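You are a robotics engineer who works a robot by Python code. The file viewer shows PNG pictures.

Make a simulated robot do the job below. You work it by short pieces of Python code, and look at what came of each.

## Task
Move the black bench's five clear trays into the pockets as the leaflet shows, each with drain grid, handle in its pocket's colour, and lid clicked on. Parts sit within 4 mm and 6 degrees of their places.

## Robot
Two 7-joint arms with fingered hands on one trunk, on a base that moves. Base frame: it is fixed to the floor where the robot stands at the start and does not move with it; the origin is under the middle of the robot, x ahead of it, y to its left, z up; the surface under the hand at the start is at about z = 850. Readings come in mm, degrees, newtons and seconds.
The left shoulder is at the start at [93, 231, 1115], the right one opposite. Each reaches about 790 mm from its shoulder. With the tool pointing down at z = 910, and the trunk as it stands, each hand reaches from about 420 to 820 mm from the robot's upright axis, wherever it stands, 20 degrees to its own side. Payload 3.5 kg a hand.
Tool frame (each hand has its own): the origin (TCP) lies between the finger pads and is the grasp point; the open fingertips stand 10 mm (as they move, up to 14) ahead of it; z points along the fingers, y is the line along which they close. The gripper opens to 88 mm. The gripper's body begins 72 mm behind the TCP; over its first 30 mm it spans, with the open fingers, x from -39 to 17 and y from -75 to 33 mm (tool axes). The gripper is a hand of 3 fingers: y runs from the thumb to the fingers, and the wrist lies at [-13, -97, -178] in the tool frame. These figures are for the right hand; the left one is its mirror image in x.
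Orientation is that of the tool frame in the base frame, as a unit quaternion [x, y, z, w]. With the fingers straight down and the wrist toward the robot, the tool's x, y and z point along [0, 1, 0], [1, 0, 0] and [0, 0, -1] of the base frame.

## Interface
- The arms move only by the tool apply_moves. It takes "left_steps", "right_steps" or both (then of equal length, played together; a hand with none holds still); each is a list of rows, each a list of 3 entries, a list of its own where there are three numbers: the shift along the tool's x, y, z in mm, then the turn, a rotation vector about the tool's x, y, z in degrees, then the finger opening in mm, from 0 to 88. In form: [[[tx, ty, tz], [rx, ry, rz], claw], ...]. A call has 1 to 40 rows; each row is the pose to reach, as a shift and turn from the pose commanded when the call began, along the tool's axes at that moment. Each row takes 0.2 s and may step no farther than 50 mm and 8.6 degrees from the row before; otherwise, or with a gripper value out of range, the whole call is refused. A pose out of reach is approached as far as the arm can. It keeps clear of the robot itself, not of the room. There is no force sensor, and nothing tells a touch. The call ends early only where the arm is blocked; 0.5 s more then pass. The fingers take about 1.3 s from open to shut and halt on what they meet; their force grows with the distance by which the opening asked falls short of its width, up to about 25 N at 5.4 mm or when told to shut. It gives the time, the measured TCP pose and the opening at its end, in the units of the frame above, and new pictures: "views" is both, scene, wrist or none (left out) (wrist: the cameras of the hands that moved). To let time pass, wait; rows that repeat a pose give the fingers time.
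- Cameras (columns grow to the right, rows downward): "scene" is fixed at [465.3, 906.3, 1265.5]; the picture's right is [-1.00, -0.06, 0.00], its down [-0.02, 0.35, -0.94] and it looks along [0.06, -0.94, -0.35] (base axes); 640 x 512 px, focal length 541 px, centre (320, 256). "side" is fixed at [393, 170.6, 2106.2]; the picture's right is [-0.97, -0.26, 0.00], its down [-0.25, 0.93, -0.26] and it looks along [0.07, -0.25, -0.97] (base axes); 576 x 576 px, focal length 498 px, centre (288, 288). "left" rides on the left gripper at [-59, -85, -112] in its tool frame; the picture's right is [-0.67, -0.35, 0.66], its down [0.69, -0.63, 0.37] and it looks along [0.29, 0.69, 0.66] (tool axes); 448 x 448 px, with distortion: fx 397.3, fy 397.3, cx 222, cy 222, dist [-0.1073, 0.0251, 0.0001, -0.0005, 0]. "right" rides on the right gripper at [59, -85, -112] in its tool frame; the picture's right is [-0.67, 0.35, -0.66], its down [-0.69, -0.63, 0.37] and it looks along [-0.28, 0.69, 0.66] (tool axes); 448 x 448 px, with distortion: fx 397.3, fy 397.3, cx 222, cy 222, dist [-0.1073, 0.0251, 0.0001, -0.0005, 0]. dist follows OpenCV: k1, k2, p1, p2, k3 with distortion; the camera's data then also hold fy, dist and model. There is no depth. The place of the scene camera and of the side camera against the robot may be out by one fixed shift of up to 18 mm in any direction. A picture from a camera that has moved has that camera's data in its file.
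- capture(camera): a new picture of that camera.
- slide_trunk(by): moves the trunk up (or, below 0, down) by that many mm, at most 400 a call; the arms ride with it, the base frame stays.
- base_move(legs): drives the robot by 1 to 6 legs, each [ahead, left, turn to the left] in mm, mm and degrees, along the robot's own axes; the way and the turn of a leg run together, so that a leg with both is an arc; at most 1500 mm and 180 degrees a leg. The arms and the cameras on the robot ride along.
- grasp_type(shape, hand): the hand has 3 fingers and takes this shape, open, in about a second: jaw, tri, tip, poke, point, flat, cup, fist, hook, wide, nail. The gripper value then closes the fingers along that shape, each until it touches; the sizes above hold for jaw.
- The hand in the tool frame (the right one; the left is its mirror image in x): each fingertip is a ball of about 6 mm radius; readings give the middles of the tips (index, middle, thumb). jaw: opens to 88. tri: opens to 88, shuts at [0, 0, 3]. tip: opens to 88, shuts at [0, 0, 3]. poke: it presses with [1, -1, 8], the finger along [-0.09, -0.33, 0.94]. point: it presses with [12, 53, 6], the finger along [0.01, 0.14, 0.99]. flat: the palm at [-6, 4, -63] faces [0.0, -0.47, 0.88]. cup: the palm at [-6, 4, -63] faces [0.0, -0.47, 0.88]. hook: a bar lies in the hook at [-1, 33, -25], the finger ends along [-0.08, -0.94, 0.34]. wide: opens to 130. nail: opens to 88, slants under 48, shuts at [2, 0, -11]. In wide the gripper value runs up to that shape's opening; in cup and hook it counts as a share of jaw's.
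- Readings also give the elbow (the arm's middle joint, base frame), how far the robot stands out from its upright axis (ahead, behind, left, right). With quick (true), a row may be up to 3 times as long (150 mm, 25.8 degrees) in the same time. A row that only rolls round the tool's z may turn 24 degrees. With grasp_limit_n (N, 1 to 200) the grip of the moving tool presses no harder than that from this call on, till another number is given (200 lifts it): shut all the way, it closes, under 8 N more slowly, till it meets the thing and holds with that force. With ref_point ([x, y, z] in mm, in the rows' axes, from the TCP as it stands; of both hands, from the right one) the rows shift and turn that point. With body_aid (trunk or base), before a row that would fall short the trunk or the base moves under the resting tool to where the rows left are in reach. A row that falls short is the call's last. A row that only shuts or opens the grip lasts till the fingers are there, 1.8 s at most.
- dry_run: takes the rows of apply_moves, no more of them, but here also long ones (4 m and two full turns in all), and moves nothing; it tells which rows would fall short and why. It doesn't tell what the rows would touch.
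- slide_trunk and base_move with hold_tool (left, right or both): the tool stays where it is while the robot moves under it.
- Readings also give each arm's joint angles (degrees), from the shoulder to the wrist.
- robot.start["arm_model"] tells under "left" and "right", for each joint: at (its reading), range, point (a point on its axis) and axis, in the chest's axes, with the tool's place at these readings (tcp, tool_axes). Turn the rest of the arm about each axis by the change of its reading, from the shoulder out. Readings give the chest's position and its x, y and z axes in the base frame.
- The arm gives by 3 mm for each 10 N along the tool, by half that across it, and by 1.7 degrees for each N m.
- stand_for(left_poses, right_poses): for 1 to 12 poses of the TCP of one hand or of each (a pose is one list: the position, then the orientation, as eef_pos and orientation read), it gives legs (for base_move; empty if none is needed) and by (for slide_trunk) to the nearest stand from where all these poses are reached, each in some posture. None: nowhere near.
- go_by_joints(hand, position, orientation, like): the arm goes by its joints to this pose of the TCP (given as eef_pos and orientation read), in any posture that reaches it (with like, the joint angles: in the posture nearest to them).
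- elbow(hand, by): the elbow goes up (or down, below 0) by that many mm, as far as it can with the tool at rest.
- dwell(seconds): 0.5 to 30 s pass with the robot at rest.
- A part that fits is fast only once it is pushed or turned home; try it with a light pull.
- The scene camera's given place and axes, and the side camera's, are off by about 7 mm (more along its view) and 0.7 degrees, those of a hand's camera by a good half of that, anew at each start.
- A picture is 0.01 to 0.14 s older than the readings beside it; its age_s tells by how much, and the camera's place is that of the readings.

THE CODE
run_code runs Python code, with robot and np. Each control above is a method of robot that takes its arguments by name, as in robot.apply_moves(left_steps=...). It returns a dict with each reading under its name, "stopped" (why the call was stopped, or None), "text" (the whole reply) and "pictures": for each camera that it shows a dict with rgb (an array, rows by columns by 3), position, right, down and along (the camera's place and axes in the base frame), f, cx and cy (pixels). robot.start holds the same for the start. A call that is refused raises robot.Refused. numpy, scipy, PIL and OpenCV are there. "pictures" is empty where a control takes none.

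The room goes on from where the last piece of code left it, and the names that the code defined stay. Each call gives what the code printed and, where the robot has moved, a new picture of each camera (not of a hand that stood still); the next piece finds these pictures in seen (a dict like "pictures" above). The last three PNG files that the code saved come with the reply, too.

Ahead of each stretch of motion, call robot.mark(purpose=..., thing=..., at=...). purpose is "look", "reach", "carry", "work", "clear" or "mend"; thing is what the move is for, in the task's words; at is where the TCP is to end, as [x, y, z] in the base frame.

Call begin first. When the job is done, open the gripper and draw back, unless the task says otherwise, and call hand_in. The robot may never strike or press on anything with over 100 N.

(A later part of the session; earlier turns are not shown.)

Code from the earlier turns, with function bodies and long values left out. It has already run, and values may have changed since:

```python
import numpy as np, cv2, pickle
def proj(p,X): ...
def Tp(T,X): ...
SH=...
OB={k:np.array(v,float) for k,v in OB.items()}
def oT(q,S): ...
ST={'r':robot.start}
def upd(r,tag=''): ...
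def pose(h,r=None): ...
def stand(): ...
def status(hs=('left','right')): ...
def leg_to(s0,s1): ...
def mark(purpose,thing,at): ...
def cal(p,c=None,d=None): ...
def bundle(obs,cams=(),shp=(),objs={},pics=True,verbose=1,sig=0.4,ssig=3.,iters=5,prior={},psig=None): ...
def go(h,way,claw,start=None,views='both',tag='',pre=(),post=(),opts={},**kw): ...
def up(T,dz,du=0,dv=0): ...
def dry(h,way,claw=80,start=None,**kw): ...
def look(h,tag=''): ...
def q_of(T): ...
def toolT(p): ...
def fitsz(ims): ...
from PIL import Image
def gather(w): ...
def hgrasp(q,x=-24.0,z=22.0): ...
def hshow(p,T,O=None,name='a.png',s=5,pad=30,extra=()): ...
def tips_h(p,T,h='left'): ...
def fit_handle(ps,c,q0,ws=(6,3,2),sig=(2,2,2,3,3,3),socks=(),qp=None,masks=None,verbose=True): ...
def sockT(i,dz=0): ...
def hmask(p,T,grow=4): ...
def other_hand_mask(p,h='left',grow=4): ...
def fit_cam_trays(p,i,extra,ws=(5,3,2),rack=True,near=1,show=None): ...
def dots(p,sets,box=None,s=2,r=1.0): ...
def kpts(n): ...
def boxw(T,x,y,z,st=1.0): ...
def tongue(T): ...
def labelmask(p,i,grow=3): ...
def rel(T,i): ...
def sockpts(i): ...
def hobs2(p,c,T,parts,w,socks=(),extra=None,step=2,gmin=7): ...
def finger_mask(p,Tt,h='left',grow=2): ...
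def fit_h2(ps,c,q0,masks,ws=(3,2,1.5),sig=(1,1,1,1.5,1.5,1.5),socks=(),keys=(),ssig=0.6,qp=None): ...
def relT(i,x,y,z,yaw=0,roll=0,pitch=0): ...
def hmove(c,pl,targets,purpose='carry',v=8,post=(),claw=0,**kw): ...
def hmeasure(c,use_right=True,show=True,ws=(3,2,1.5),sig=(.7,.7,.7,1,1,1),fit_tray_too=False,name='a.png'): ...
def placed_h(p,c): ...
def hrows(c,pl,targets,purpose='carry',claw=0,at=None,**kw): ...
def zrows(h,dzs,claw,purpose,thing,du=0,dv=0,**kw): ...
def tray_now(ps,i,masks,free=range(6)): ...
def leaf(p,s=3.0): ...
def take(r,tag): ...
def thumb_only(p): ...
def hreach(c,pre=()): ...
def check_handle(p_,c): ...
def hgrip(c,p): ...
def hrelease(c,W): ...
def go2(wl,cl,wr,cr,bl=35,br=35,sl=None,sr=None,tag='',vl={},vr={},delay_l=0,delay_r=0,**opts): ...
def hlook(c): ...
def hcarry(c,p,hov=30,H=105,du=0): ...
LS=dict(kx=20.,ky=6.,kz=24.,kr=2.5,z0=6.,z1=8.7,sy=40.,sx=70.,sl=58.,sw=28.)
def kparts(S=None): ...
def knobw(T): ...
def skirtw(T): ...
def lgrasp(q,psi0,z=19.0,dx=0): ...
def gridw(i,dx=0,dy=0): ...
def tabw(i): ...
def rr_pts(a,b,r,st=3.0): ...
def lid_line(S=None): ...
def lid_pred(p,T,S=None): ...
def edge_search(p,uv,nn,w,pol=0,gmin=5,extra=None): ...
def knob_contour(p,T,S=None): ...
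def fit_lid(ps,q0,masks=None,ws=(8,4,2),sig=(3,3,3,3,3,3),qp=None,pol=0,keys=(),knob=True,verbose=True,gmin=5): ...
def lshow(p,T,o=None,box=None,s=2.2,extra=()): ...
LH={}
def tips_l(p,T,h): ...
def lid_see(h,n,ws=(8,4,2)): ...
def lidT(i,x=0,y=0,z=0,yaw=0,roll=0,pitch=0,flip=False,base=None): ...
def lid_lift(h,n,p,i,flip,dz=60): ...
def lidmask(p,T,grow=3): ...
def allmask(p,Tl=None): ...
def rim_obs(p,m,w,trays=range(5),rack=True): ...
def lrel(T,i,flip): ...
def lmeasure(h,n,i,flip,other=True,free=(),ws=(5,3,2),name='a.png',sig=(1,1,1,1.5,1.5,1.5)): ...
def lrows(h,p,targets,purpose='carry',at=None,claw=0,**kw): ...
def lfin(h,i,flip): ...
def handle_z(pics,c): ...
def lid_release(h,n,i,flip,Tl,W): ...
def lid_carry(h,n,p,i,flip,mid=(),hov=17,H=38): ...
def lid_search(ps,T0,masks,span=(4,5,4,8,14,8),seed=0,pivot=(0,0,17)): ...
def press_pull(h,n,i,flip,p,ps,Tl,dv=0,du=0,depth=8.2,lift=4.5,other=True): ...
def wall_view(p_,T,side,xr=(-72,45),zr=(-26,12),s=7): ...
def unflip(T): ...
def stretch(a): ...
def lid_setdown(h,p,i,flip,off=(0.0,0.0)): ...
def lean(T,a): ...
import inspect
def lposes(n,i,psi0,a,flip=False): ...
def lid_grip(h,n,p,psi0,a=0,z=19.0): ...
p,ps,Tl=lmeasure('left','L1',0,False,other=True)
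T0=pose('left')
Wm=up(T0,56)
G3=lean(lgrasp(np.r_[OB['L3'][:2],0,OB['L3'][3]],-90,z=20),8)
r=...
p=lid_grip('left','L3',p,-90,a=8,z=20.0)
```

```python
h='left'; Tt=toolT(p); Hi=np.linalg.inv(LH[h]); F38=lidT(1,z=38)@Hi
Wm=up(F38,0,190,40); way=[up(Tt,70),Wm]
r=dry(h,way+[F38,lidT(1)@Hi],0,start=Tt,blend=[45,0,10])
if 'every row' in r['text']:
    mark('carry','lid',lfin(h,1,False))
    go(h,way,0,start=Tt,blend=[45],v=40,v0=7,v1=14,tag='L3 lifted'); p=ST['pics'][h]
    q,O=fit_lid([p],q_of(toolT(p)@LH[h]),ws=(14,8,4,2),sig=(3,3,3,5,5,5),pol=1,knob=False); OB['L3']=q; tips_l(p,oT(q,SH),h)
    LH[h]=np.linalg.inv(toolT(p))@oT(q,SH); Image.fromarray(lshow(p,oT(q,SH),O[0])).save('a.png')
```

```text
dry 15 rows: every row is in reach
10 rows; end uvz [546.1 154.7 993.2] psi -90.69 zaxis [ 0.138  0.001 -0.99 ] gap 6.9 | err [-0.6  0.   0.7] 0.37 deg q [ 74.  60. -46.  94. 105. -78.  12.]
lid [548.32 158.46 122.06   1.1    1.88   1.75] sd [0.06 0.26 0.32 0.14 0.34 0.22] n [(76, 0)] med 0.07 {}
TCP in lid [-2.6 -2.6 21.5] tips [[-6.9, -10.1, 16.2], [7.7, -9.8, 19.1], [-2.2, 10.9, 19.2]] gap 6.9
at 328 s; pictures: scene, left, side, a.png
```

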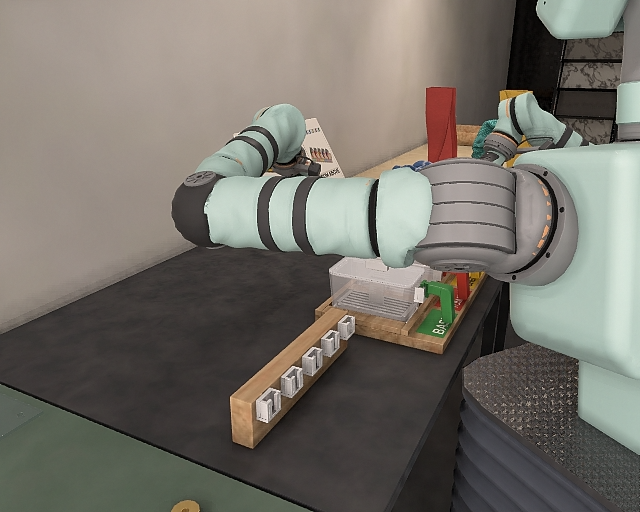

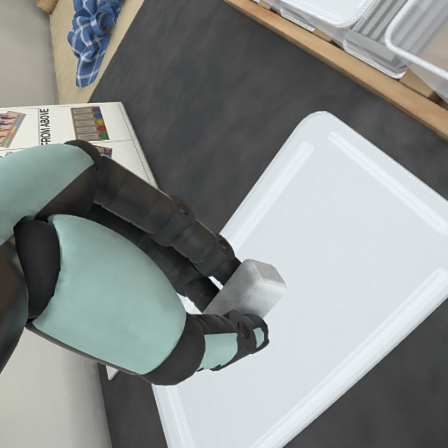

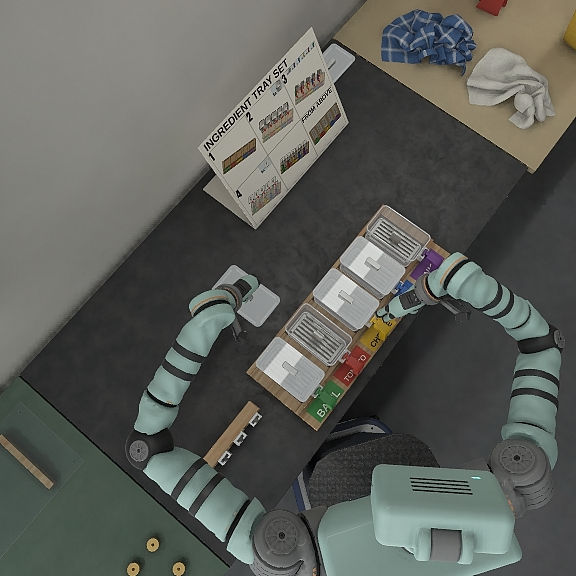

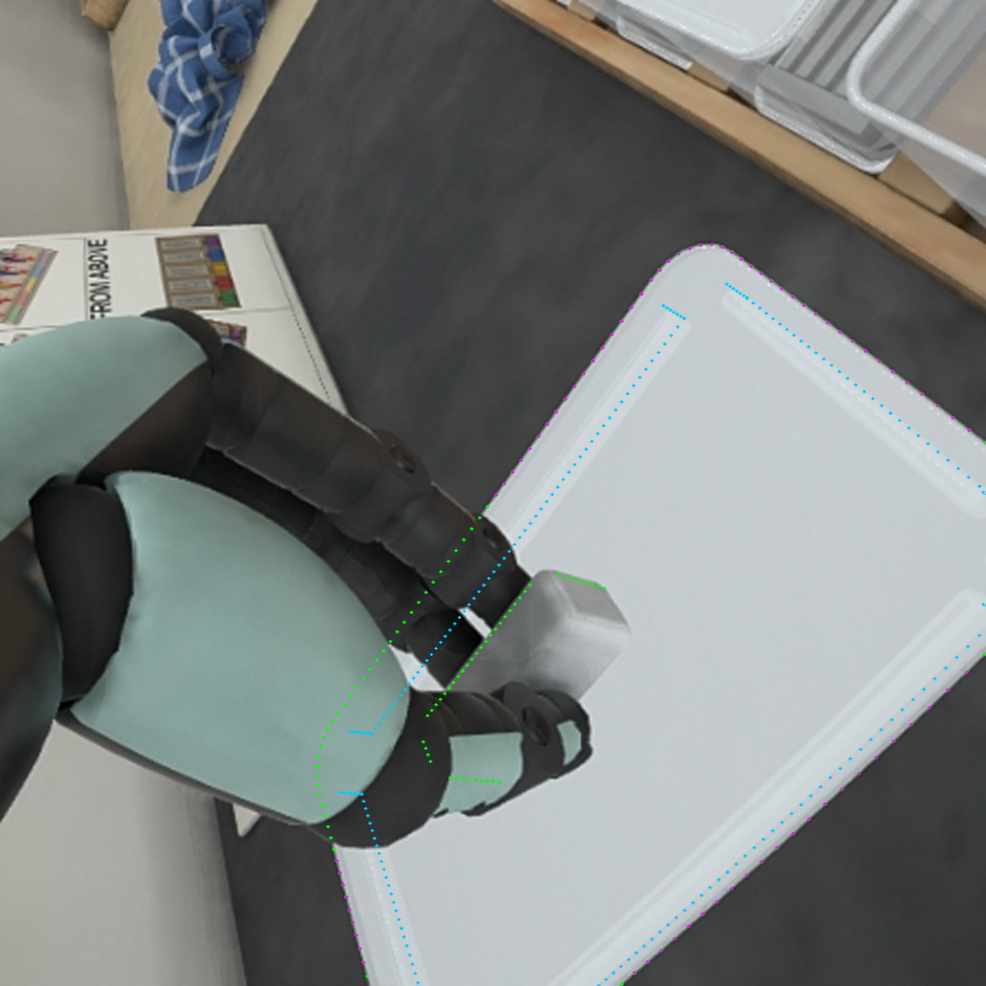

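```python
pR=look('right'); Tl=toolT(p)@LH['left']; m=allmask(pR,Tl)
for w in (5,3,2):
    o=rim_obs(pR,m,w,[0,1,2,3]); bundle(o,objs={},pics=True,verbose=0,sig=max(.4,w/5),iters=3,prior={})
print(np.round(pR['d'],2),[(y['name'],len(y['q'])) for y in o if len(y['q'])])
ex=[(kpts('Tp1')[:56],(255,255,0))]+[(y['q'],(255,128,0)) for y in o if len(y['q'])]
Image.fromarray(dots(pR,ex,box=(0,0,448,448),s=3)).save('a.png')
```

```text
[ 0.54  0.23  0.31 -0.06  0.01 -0.06] [('Tp1', 29), ('R', 8), ('R', 9), ('R', 6)]
at 328 s; pictures: a.png
```

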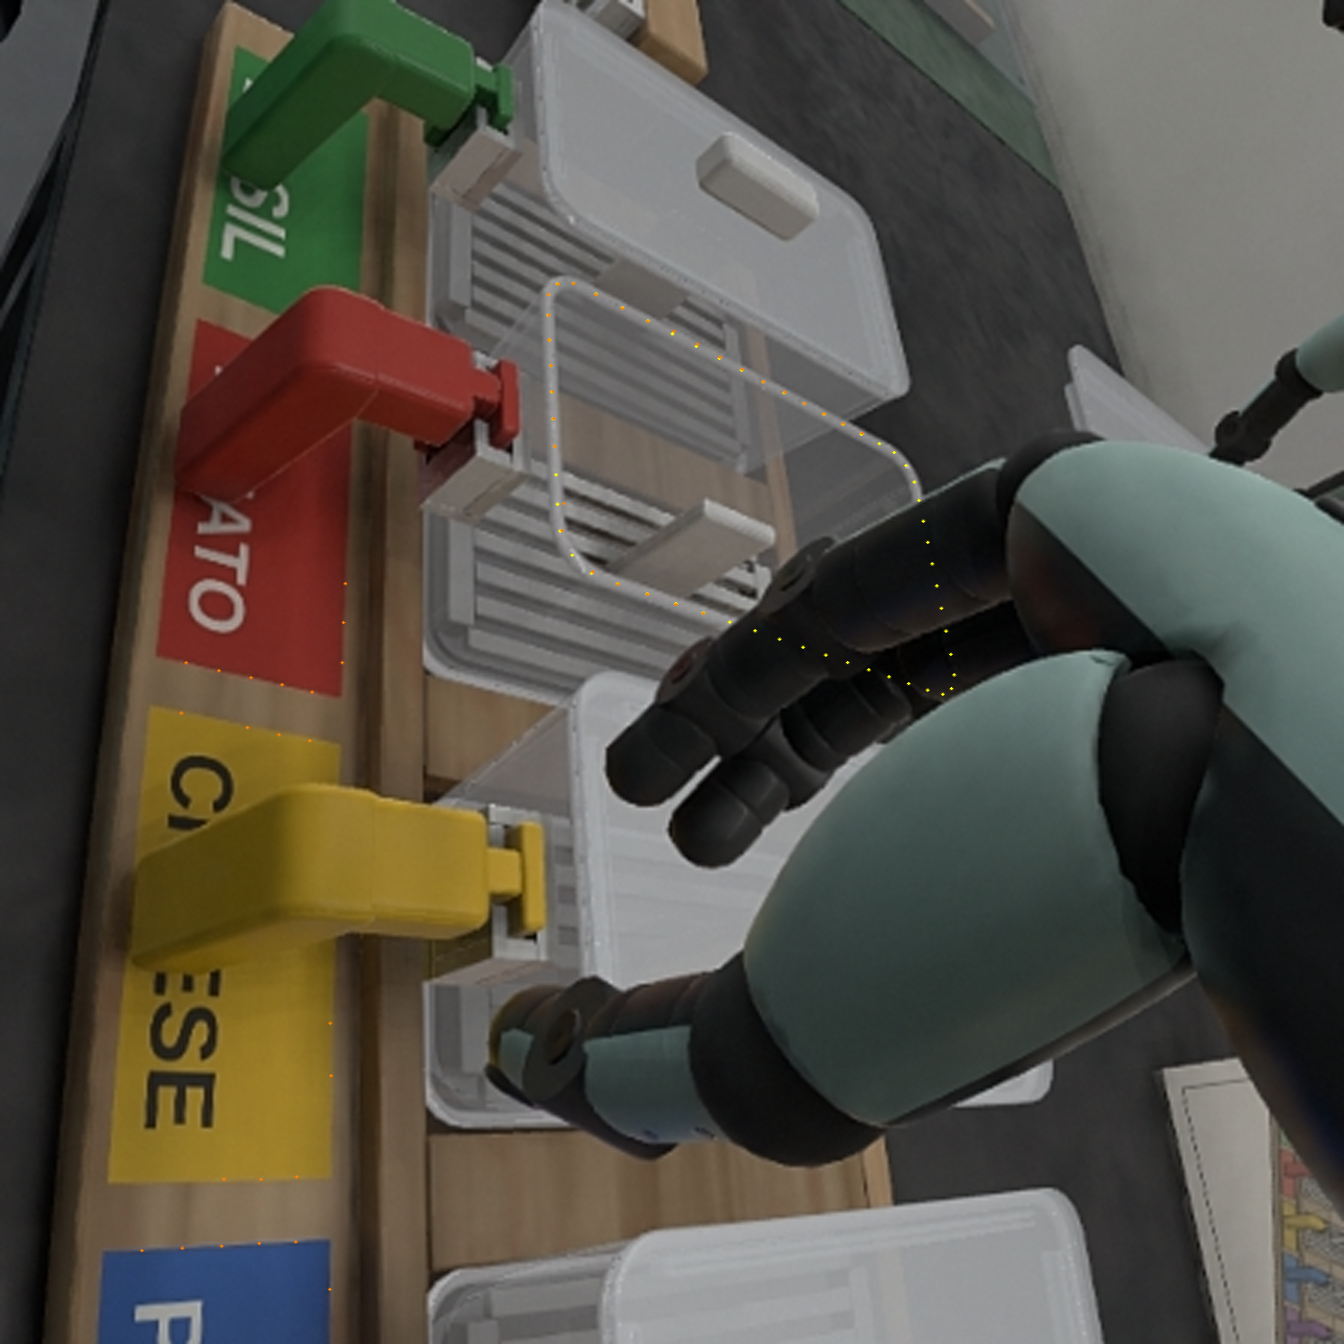

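```python
Tt=toolT(p); Hi=np.linalg.inv(LH[h]); way=[lidT(1,z=38)@Hi,lidT(1,z=17)@Hi]
r=dry(h,way+[lidT(1,z=-9)@Hi],0,start=Tt,blend=[18,0])
if 'every row' in r['text']:
    mark('carry','lid',lfin(h,1,False)); go(h,way,0,start=Tt,blend=[18],v=40,w=7.5,v0=14,v1=7,tag='L3 over tray')
    p,ps,Tl=lmeasure('left','L3',1,False,other=True); tips_l(p,Tl,'left')
```

```text
dry 8 rows: every row is in reach
8 rows; end uvz [355.8 114.8 969.6] psi -91.95 zaxis [ 0.168 -0.039 -0.985] gap 6.5 | err [-0.3  0.2 -1.8] 0.35 deg q [ 79.  51. -57. 123.  84. -84.  54.]
left d [ 0.03  0.04 -0.03 -0.01  0.   -0.01] [('Tp1', 7)]
right d [ 0.48  0.35  0.21 -0.01  0.05 -0.05] [('Tp1', 18), ('R', 8), ('R', 6), ('R', 6)]
pred [-0.33 -0.15 15.93  0.2  -0.29  0.03]
lid [359.11 116.32  99.39  -0.01  -3.27  -1.79] sd [0.06 0.31 0.37 0.15 0.46 0.31] n [(74, 0)] med 0.14 {}
own  [ 0.34 -0.88 15.69  0.26 -3.27 -1.79]
lid [359.11 116.28  99.36  -0.05  -3.32  -1.78] sd [0.06 0.09 0.09 0.14 0.12 0.1 ] n [(73, 0), (24, 0)] med 0.21 {}
both [ 0.34 -0.92 15.66  0.22 -3.32 -1.78]
TCP in lid [-2.6 -3.  21.7] tips [[-5.9, -10.0, 17.1], [6.9, -9.9, 19.9], [-1.6, 11.9, 19.1]] gap 6.5
at 330 s; pictures: scene, left, side, a.png
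```

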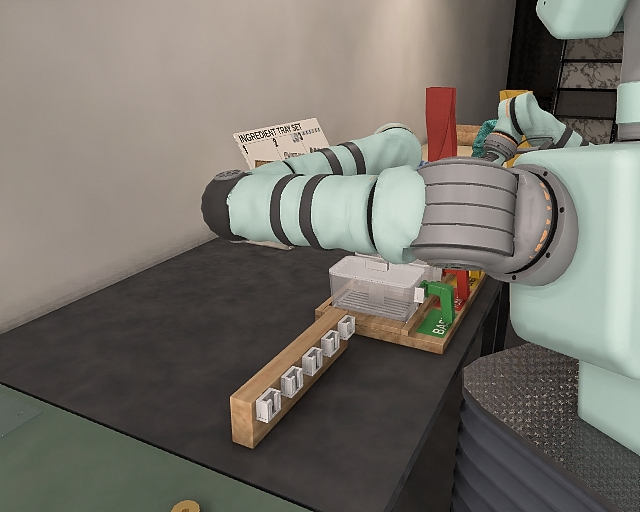

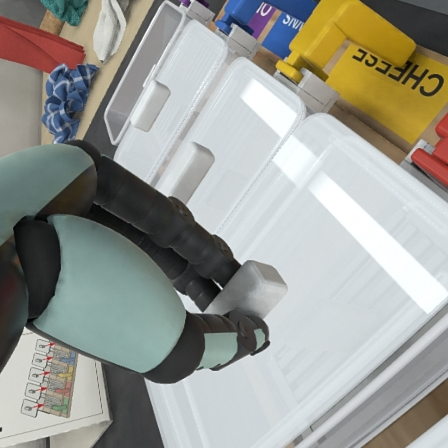

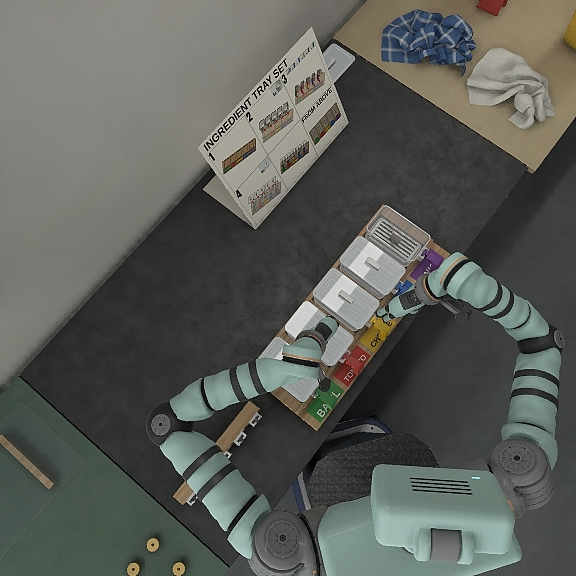

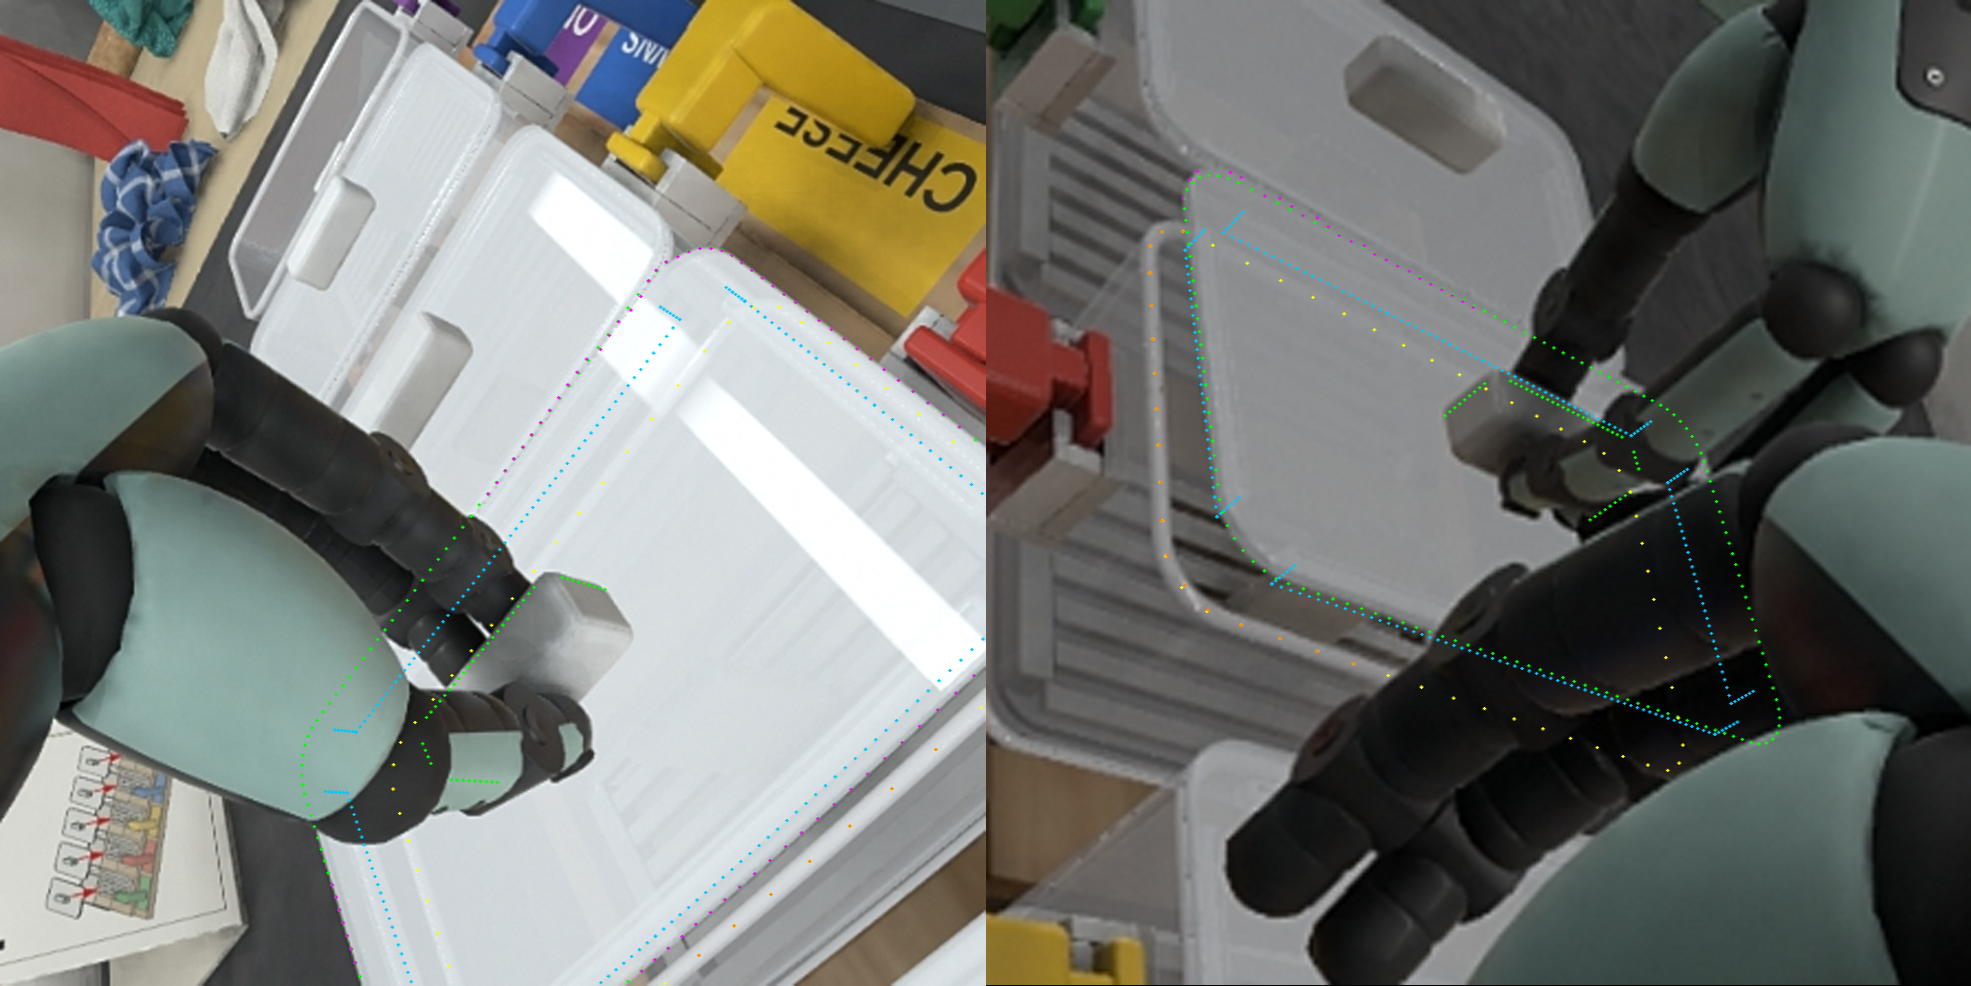

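```python
Tpred=toolT(p)@np.linalg.inv(Hi)
T2=lid_search(ps,Tpred,[None,other_hand_mask(ps[1],'left')],span=(3,3,3,4,6,5)); print(np.round(lrel(T2,1,False),2))
def outl(x,T,col): 
    P,_,_=rr_pts(LS['la'],LS['lb'],LS['lr']); return (proj(cal(x),Tp(T,P+[0,0,LS['zc']])),col)
ims=[]
for x,box in ((p,(140,90,448,448)),(ps[1],(170,60,330,230))):
    uv,nn,vis=lid_pred(x,Tl); uv2,_,_=lid_pred(x,Tpred)
    g=x['rgb'][box[1]:box[3],box[0]:box[2]].astype(np.float32); s=1000/g.shape[0]
    lo,hi=(150,255) if x is p else (60,160)
    g=np.clip((g-lo)/(hi-lo),0,1)*255; im=cv2.resize(g.astype(np.uint8),None,fx=s,fy=s,interpolation=cv2.INTER_CUBIC)
    for U,c in ((uv,(255,0,0)),(uv2,(0,120,255))):
        for a in U[::2]: cv2.circle(im,(int((a[0]-box[0]+.5)*s),int((a[1]-box[1]+.5)*s)),2,c,-1)
    ims.append(im)
Image.fromarray(fitsz(ims)).save('a.png')
```

```text
search [-0.   0.1 -0.9  0.4 -2.1 -1.7] 88.1
[ 0.13 -0.66 15.05  0.59 -2.43 -1.65]
at 330 s; pictures: a.png
```

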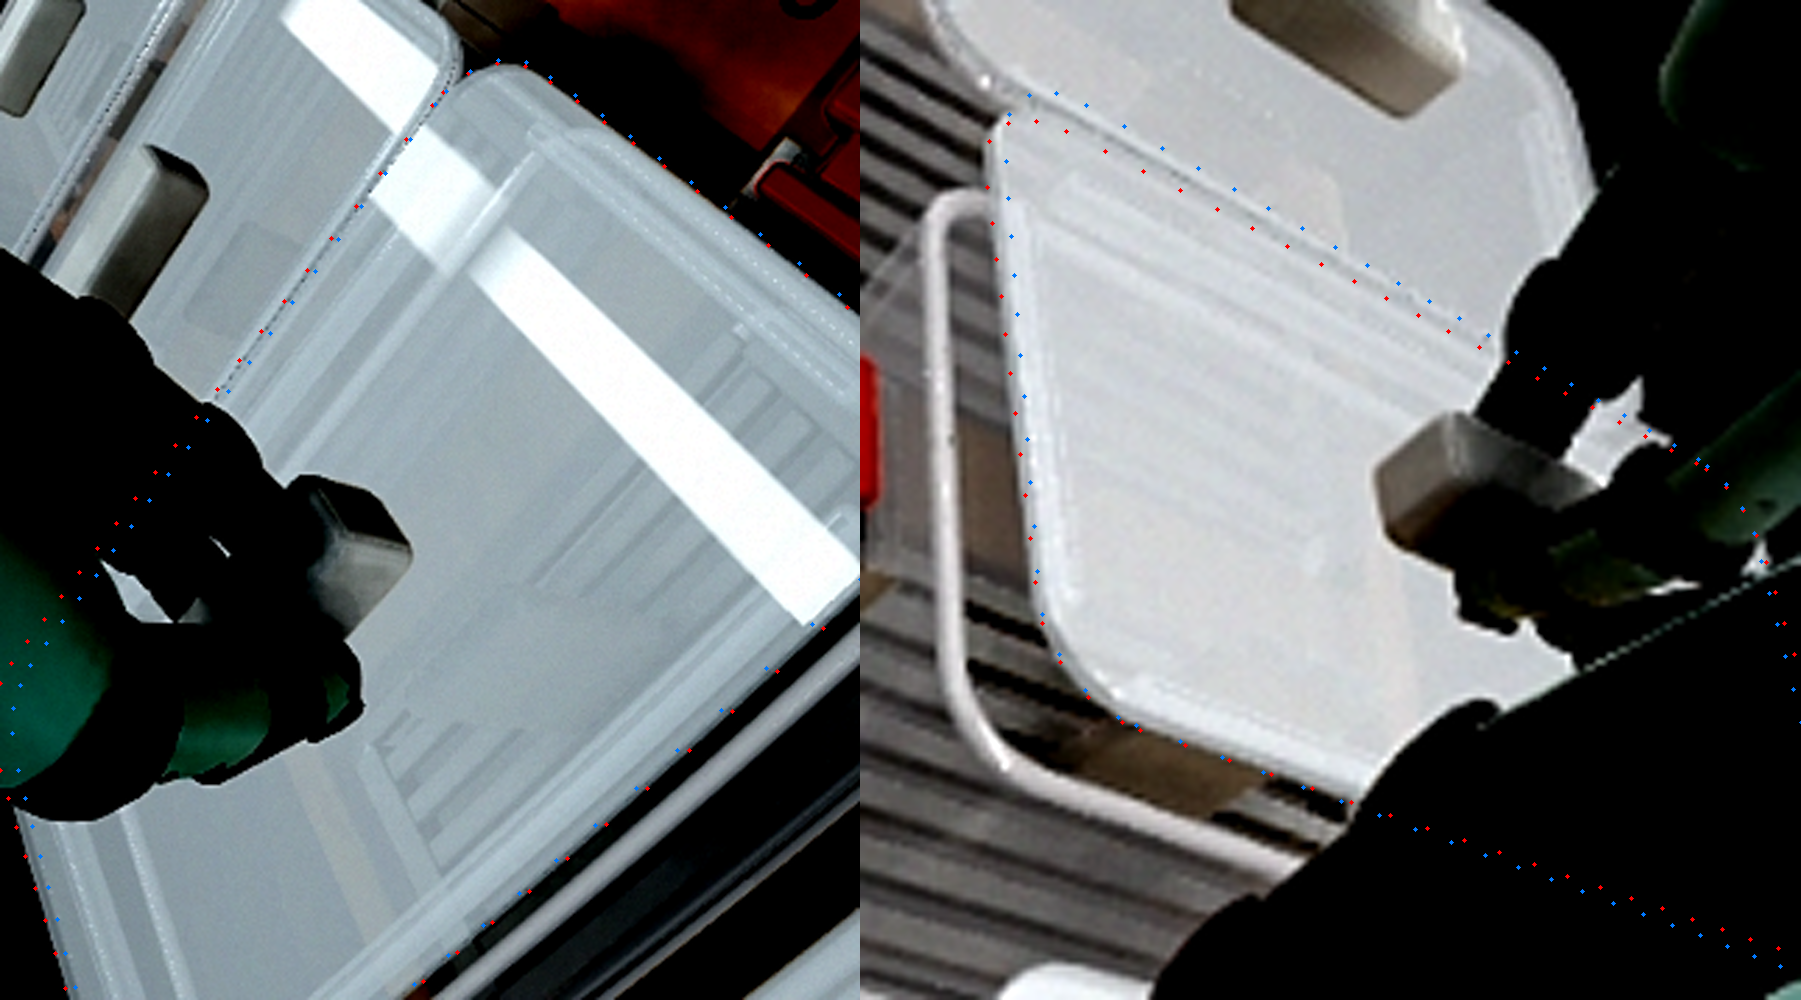

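```python
lrows('left',p,[lidT(1,z=13,roll=-1.5,pitch=-.8),lidT(1,z=9.5)],at=lfin('left',1,False))
p,ps,Tl=lmeasure('left','L3',1,False,other=True); tips_l(p,Tl,'left')
```

```text
uvz [355.8 114.3 963.8] psi -92.48 zaxis [ 0.137  0.017 -0.99 ] gap 6.5 None
left d [-0.18 -0.2   0.15 -0.01 -0.01 -0.03] [('Tp1', 7)]
right d [ 0.7  -0.08  0.03  0.03  0.06 -0.06] [('Tp1', 17), ('R', 8), ('R', 9), ('R', 6)]
pred [-0.07 -0.01  9.31 -0.25  0.02  0.01]
lid [358.72 117.57  93.16  -0.5    0.51   0.04] sd [0.06 0.23 0.31 0.15 0.36 0.24] n [(74, 0)] med 0.11 {}
own  [-0.05  0.37  9.47 -0.17  0.51  0.04]
lid [358.72 117.99  93.77  -0.65   1.2    0.48] sd [0.06 0.09 0.1  0.14 0.12 0.1 ] n [(73, 0), (24, 0)] med 0.21 {}
both [-0.06  0.79 10.07 -0.33  1.2   0.48]
TCP in lid [-2.7 -3.4 21. ] tips [[-6.0, -10.5, 16.5], [6.8, -10.3, 19.4], [-1.8, 11.5, 18.1]] gap 6.5
at 331 s; pictures: scene, left, side, a.png
```

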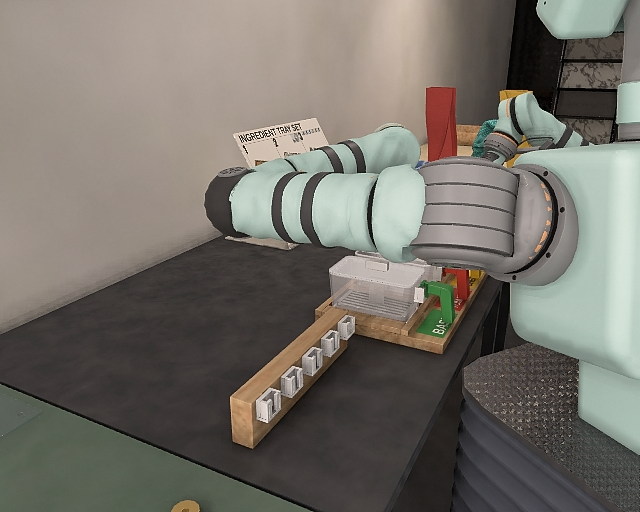

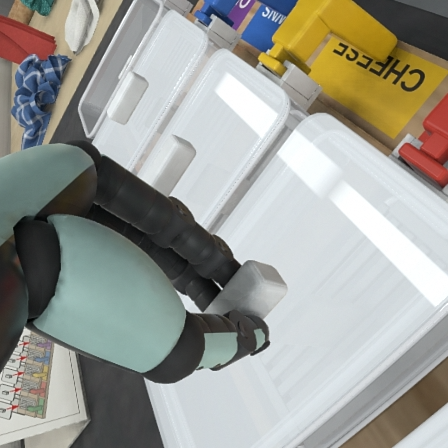

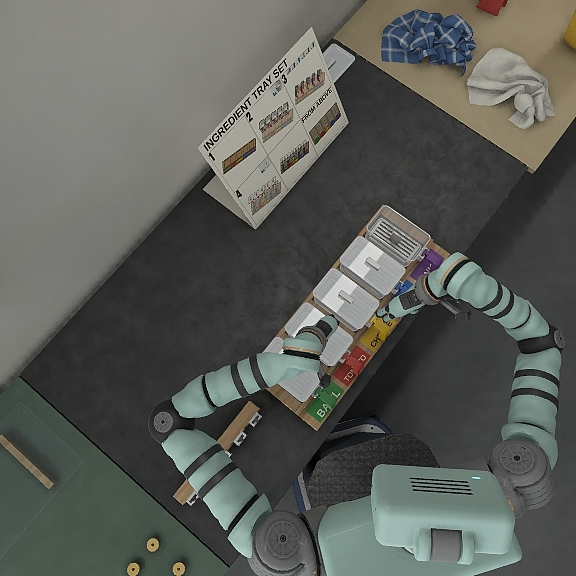

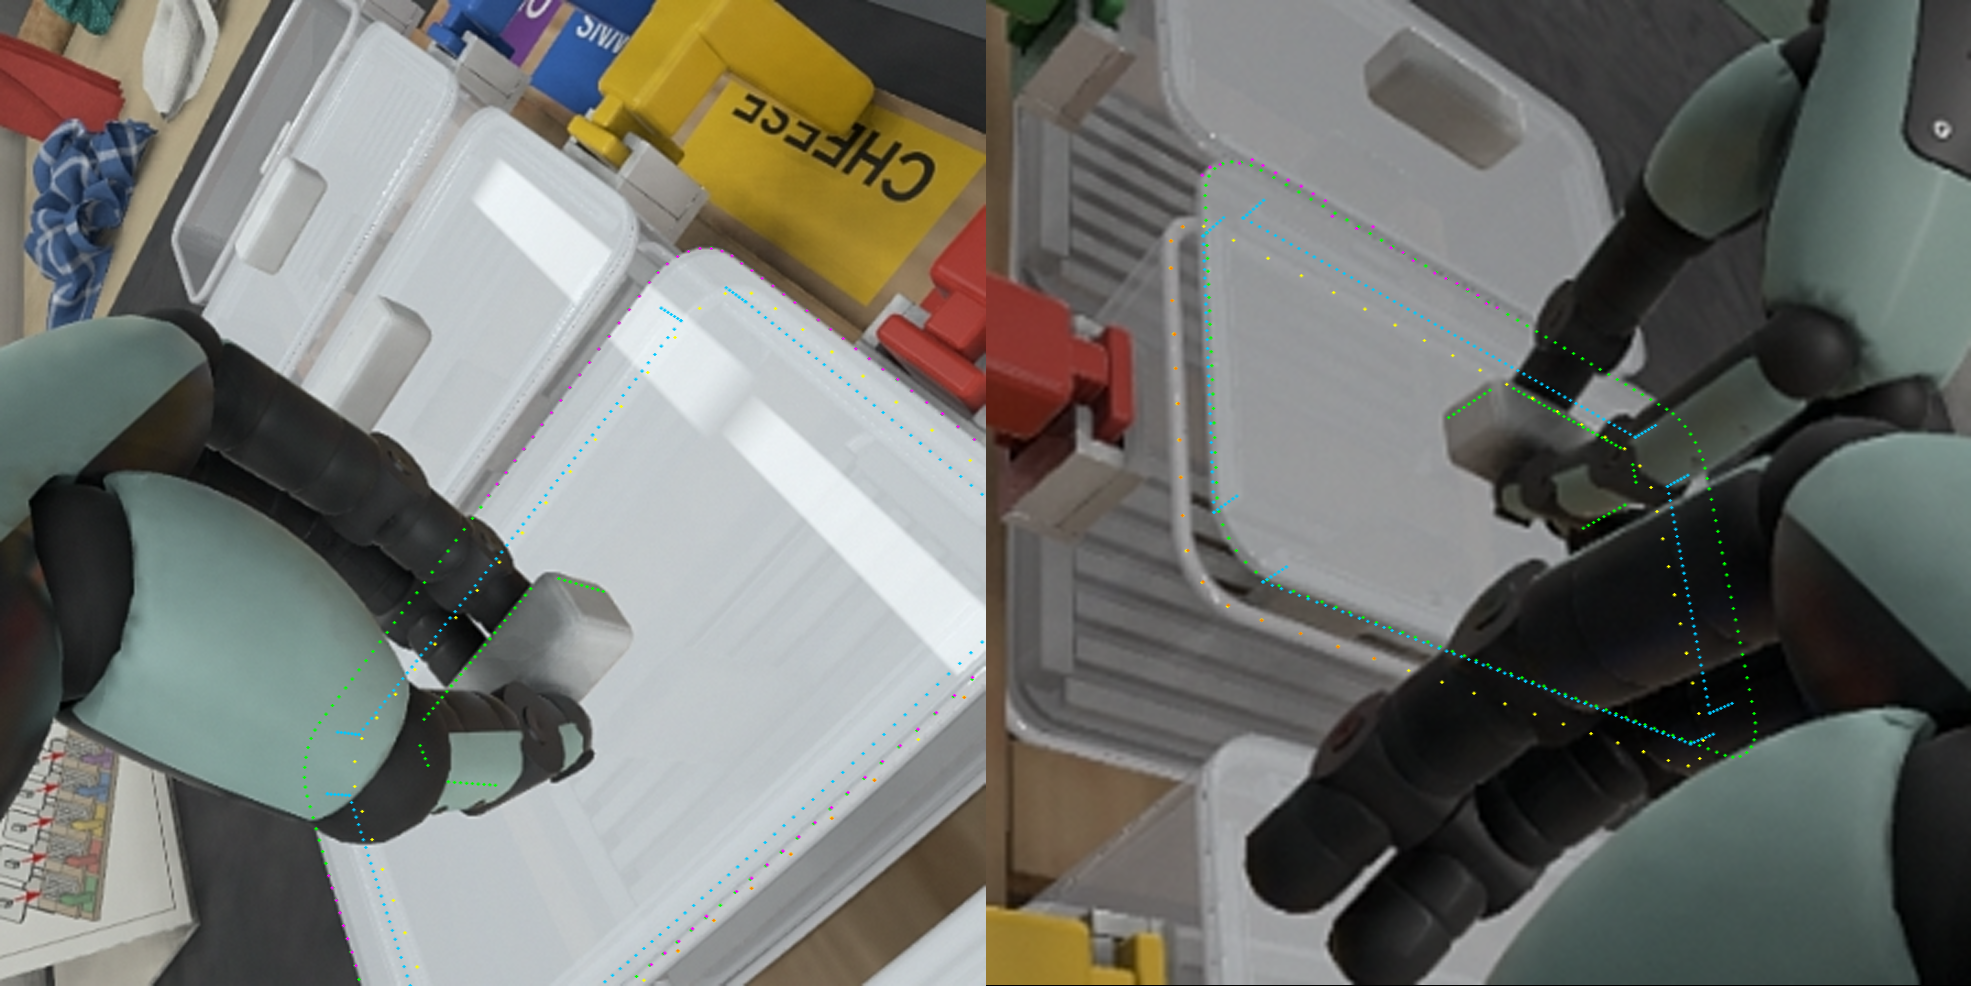

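```python
LH['left']=np.linalg.inv(toolT(p))@lidT(1,-0.05,0.5,9.65,-0.2,0.7,0.17)
lrows('left',p,[lidT(1,z=z) for z in (8.3,5.5,2.5,-0.5)])
p,ps,Tl=lmeasure('left','L3',1,False,other=True); tips_l(p,Tl,'left')
s=robot.capture(camera='scene')['pictures']['scene']['rgb']; sB=s.copy()
```

```text
uvz [356.5 115.8 955.7] psi -92.03 zaxis [ 0.144  0.011 -0.99 ] gap 5.9 None
Traceback (most recent call last):
  File "code204", line 4, in <module>
    p,ps,Tl=lmeasure('left','L3',1,False,other=True); tips_l(p,Tl,'left')
            ~~~~~~~~^^^^^^^^^^^^^^^^^^^^^^^^^^^^^^^^
  File "code162", line 32, in lmeasure
    for x in ps: print(x['cam'],'d',np.round(x['d'],2),[(y['name'],len(y['q'])) for y in o if y['p'] is x and len(y['q'])])
                                             ~^^^^^
KeyError: 'd'
at 332 s; pictures: scene, left, side
```

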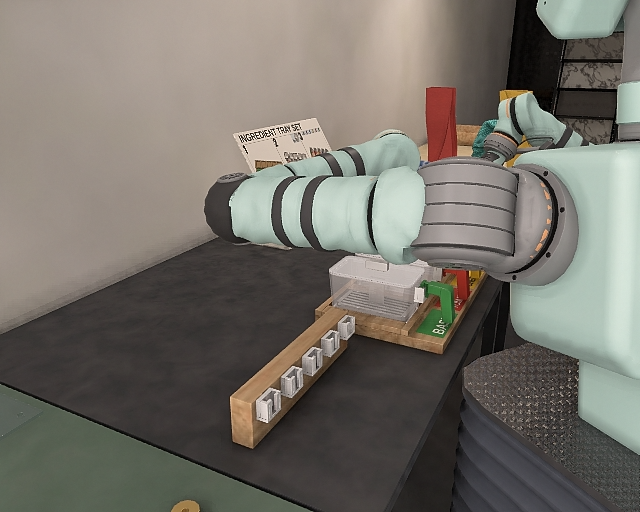

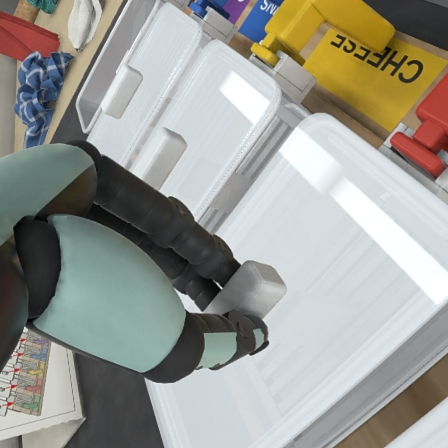

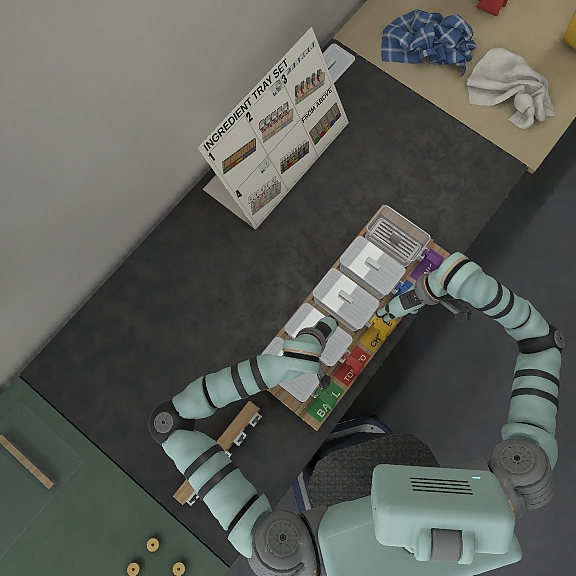

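```python
src=inspect.getsource(lmeasure).replace("np.round(x['d'],2)","np.round(x.get('d',np.zeros(6)),2)").replace("near=[j for j in range(5) if abs(j-i)<=2]","near=[j for j in range(5) if j not in LIDON]")
exec(src)
p,ps,Tl=lmeasure('left','L3',1,False,other=True); tips_l(p,Tl,'left')
s=robot.capture(camera='scene')['pictures']['scene']['rgb']; sB=s.copy()
```

```text
left d [ 0.02  0.01  0.01 -0.01 -0.01  0.02] [('Tp4', 13)]
right d [ 0.95 -0.13 -0.26  0.02  0.06 -0.04] [('R', 8), ('R', 10), ('R', 6)]
pred [ 0.2   1.74  1.37  0.18  0.19 -0.19]
lid [359.21 118.54  84.93  -0.48   0.19  -0.02] sd [0.06 0.23 0.3  0.14 0.34 0.22] n [(76, 0)] med 0.09 {}
own  [ 0.43  1.34  1.23 -0.16  0.19 -0.02]
lid [359.21 118.46  84.81  -0.44   0.04  -0.12] sd [0.06 0.08 0.07 0.12 0.1  0.07] n [(77, 0), (25, 0)] med 0.08 {}
both [ 0.43  1.26  1.11 -0.12  0.04 -0.12]
TCP in lid [-2.9 -2.9 21.7] tips [[-6.2, -9.9, 17.1], [6.6, -9.7, 19.9], [-1.6, 10.9, 18.7]] gap 5.9
at 332 s; pictures: a.png
```

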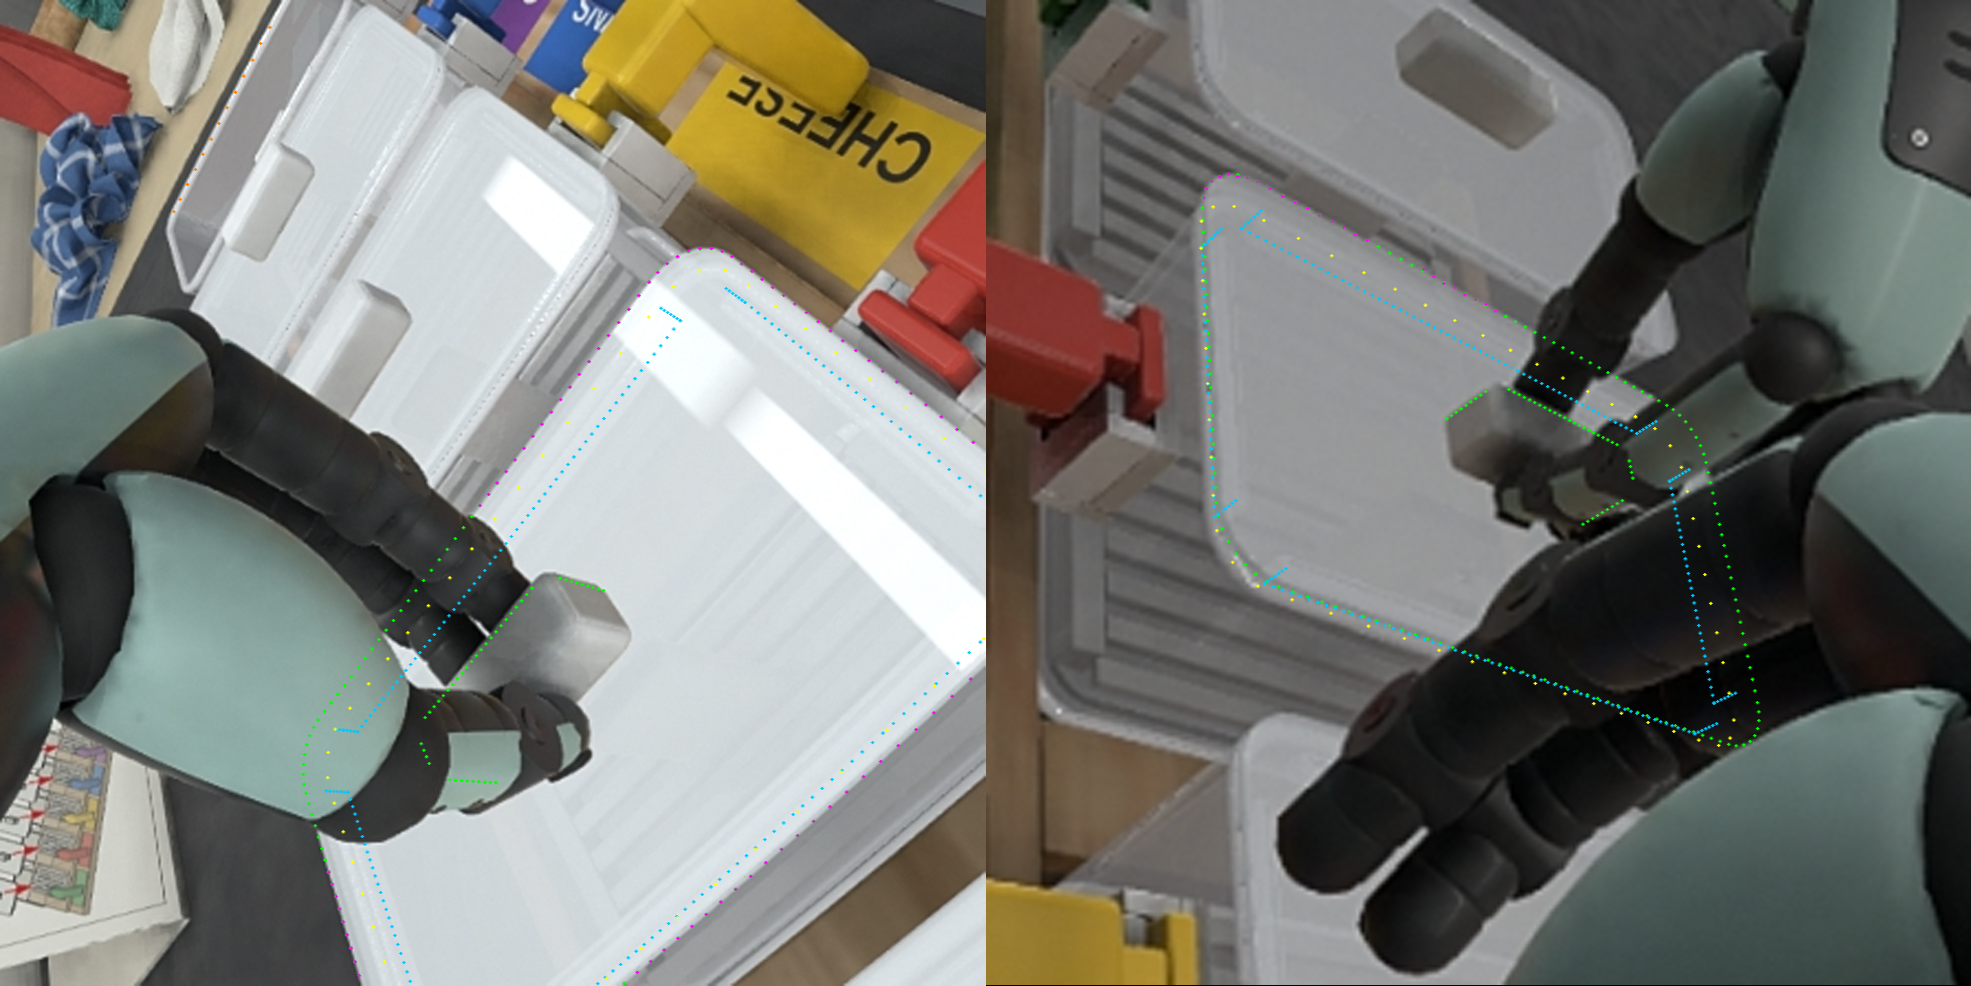

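```python
p,ps,Tl=press_pull('left','L3',1,False,p,ps,Tl,dv=-1.0,du=-0.3,depth=8.2,lift=6.5); tips_l(p,Tl,'left')
s=robot.capture(camera='scene')['pictures']['scene']['rgb']
Image.fromarray(np.hstack([sB[230:330,365:485],s[230:330,365:485]])).resize((1920,800),Image.BICUBIC).save('c.png')
```

```text
handle [278.25 118.02  57.41  -1.76  -1.54  -1.74] sd [0.07 0.22 0.12 0.37 0.37 0.2 ] n [46, 246] med 0.4 {}
uvz [356.4 114.5 960.8] psi -92.03 zaxis [ 0.144  0.009 -0.989] gap 7.3 None
left d [ 0.26  0.15  0.1  -0.02  0.01  0.03] [('Tp4', 15)]
right d [ 0.83 -0.05 -0.05  0.01  0.07 -0.02] [('R', 8), ('R', 7), ('R', 6)]
pred [ 0.65  0.23  5.47 -0.07 -0.   -0.2 ]
lid [359.87 117.8   89.73  -0.33  -0.23  -2.38] sd [0.06 0.25 0.33 0.16 0.39 0.27] n [(72, 0)] med 0.1 {}
own  [ 1.1   0.61  6.03 -0.   -0.23 -2.38]
lid [359.84 117.83  89.72  -0.24  -0.23  -2.43] sd [0.06 0.08 0.07 0.14 0.1  0.08] n [(72, 0), (29, 0)] med 0.13 {}
both [ 1.07  0.63  6.02  0.08 -0.23 -2.43]
handle [278.79 117.2   58.8   -1.43  -2.36  -2.33] sd [0.1  0.31 0.15 0.45 0.56 0.26] n [38, 241] med 0.55 {}
handle rose 1.39; if the tray hangs on the lid: 1.67
TCP in lid [-2.5 -3.3 21.2] tips [[-6.0, -10.6, 17.2], [6.9, -10.2, 19.1], [-0.8, 10.5, 18.4]] gap 7.3
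at 335 s; pictures: scene, left, side, a.png, b.png, c.png
```

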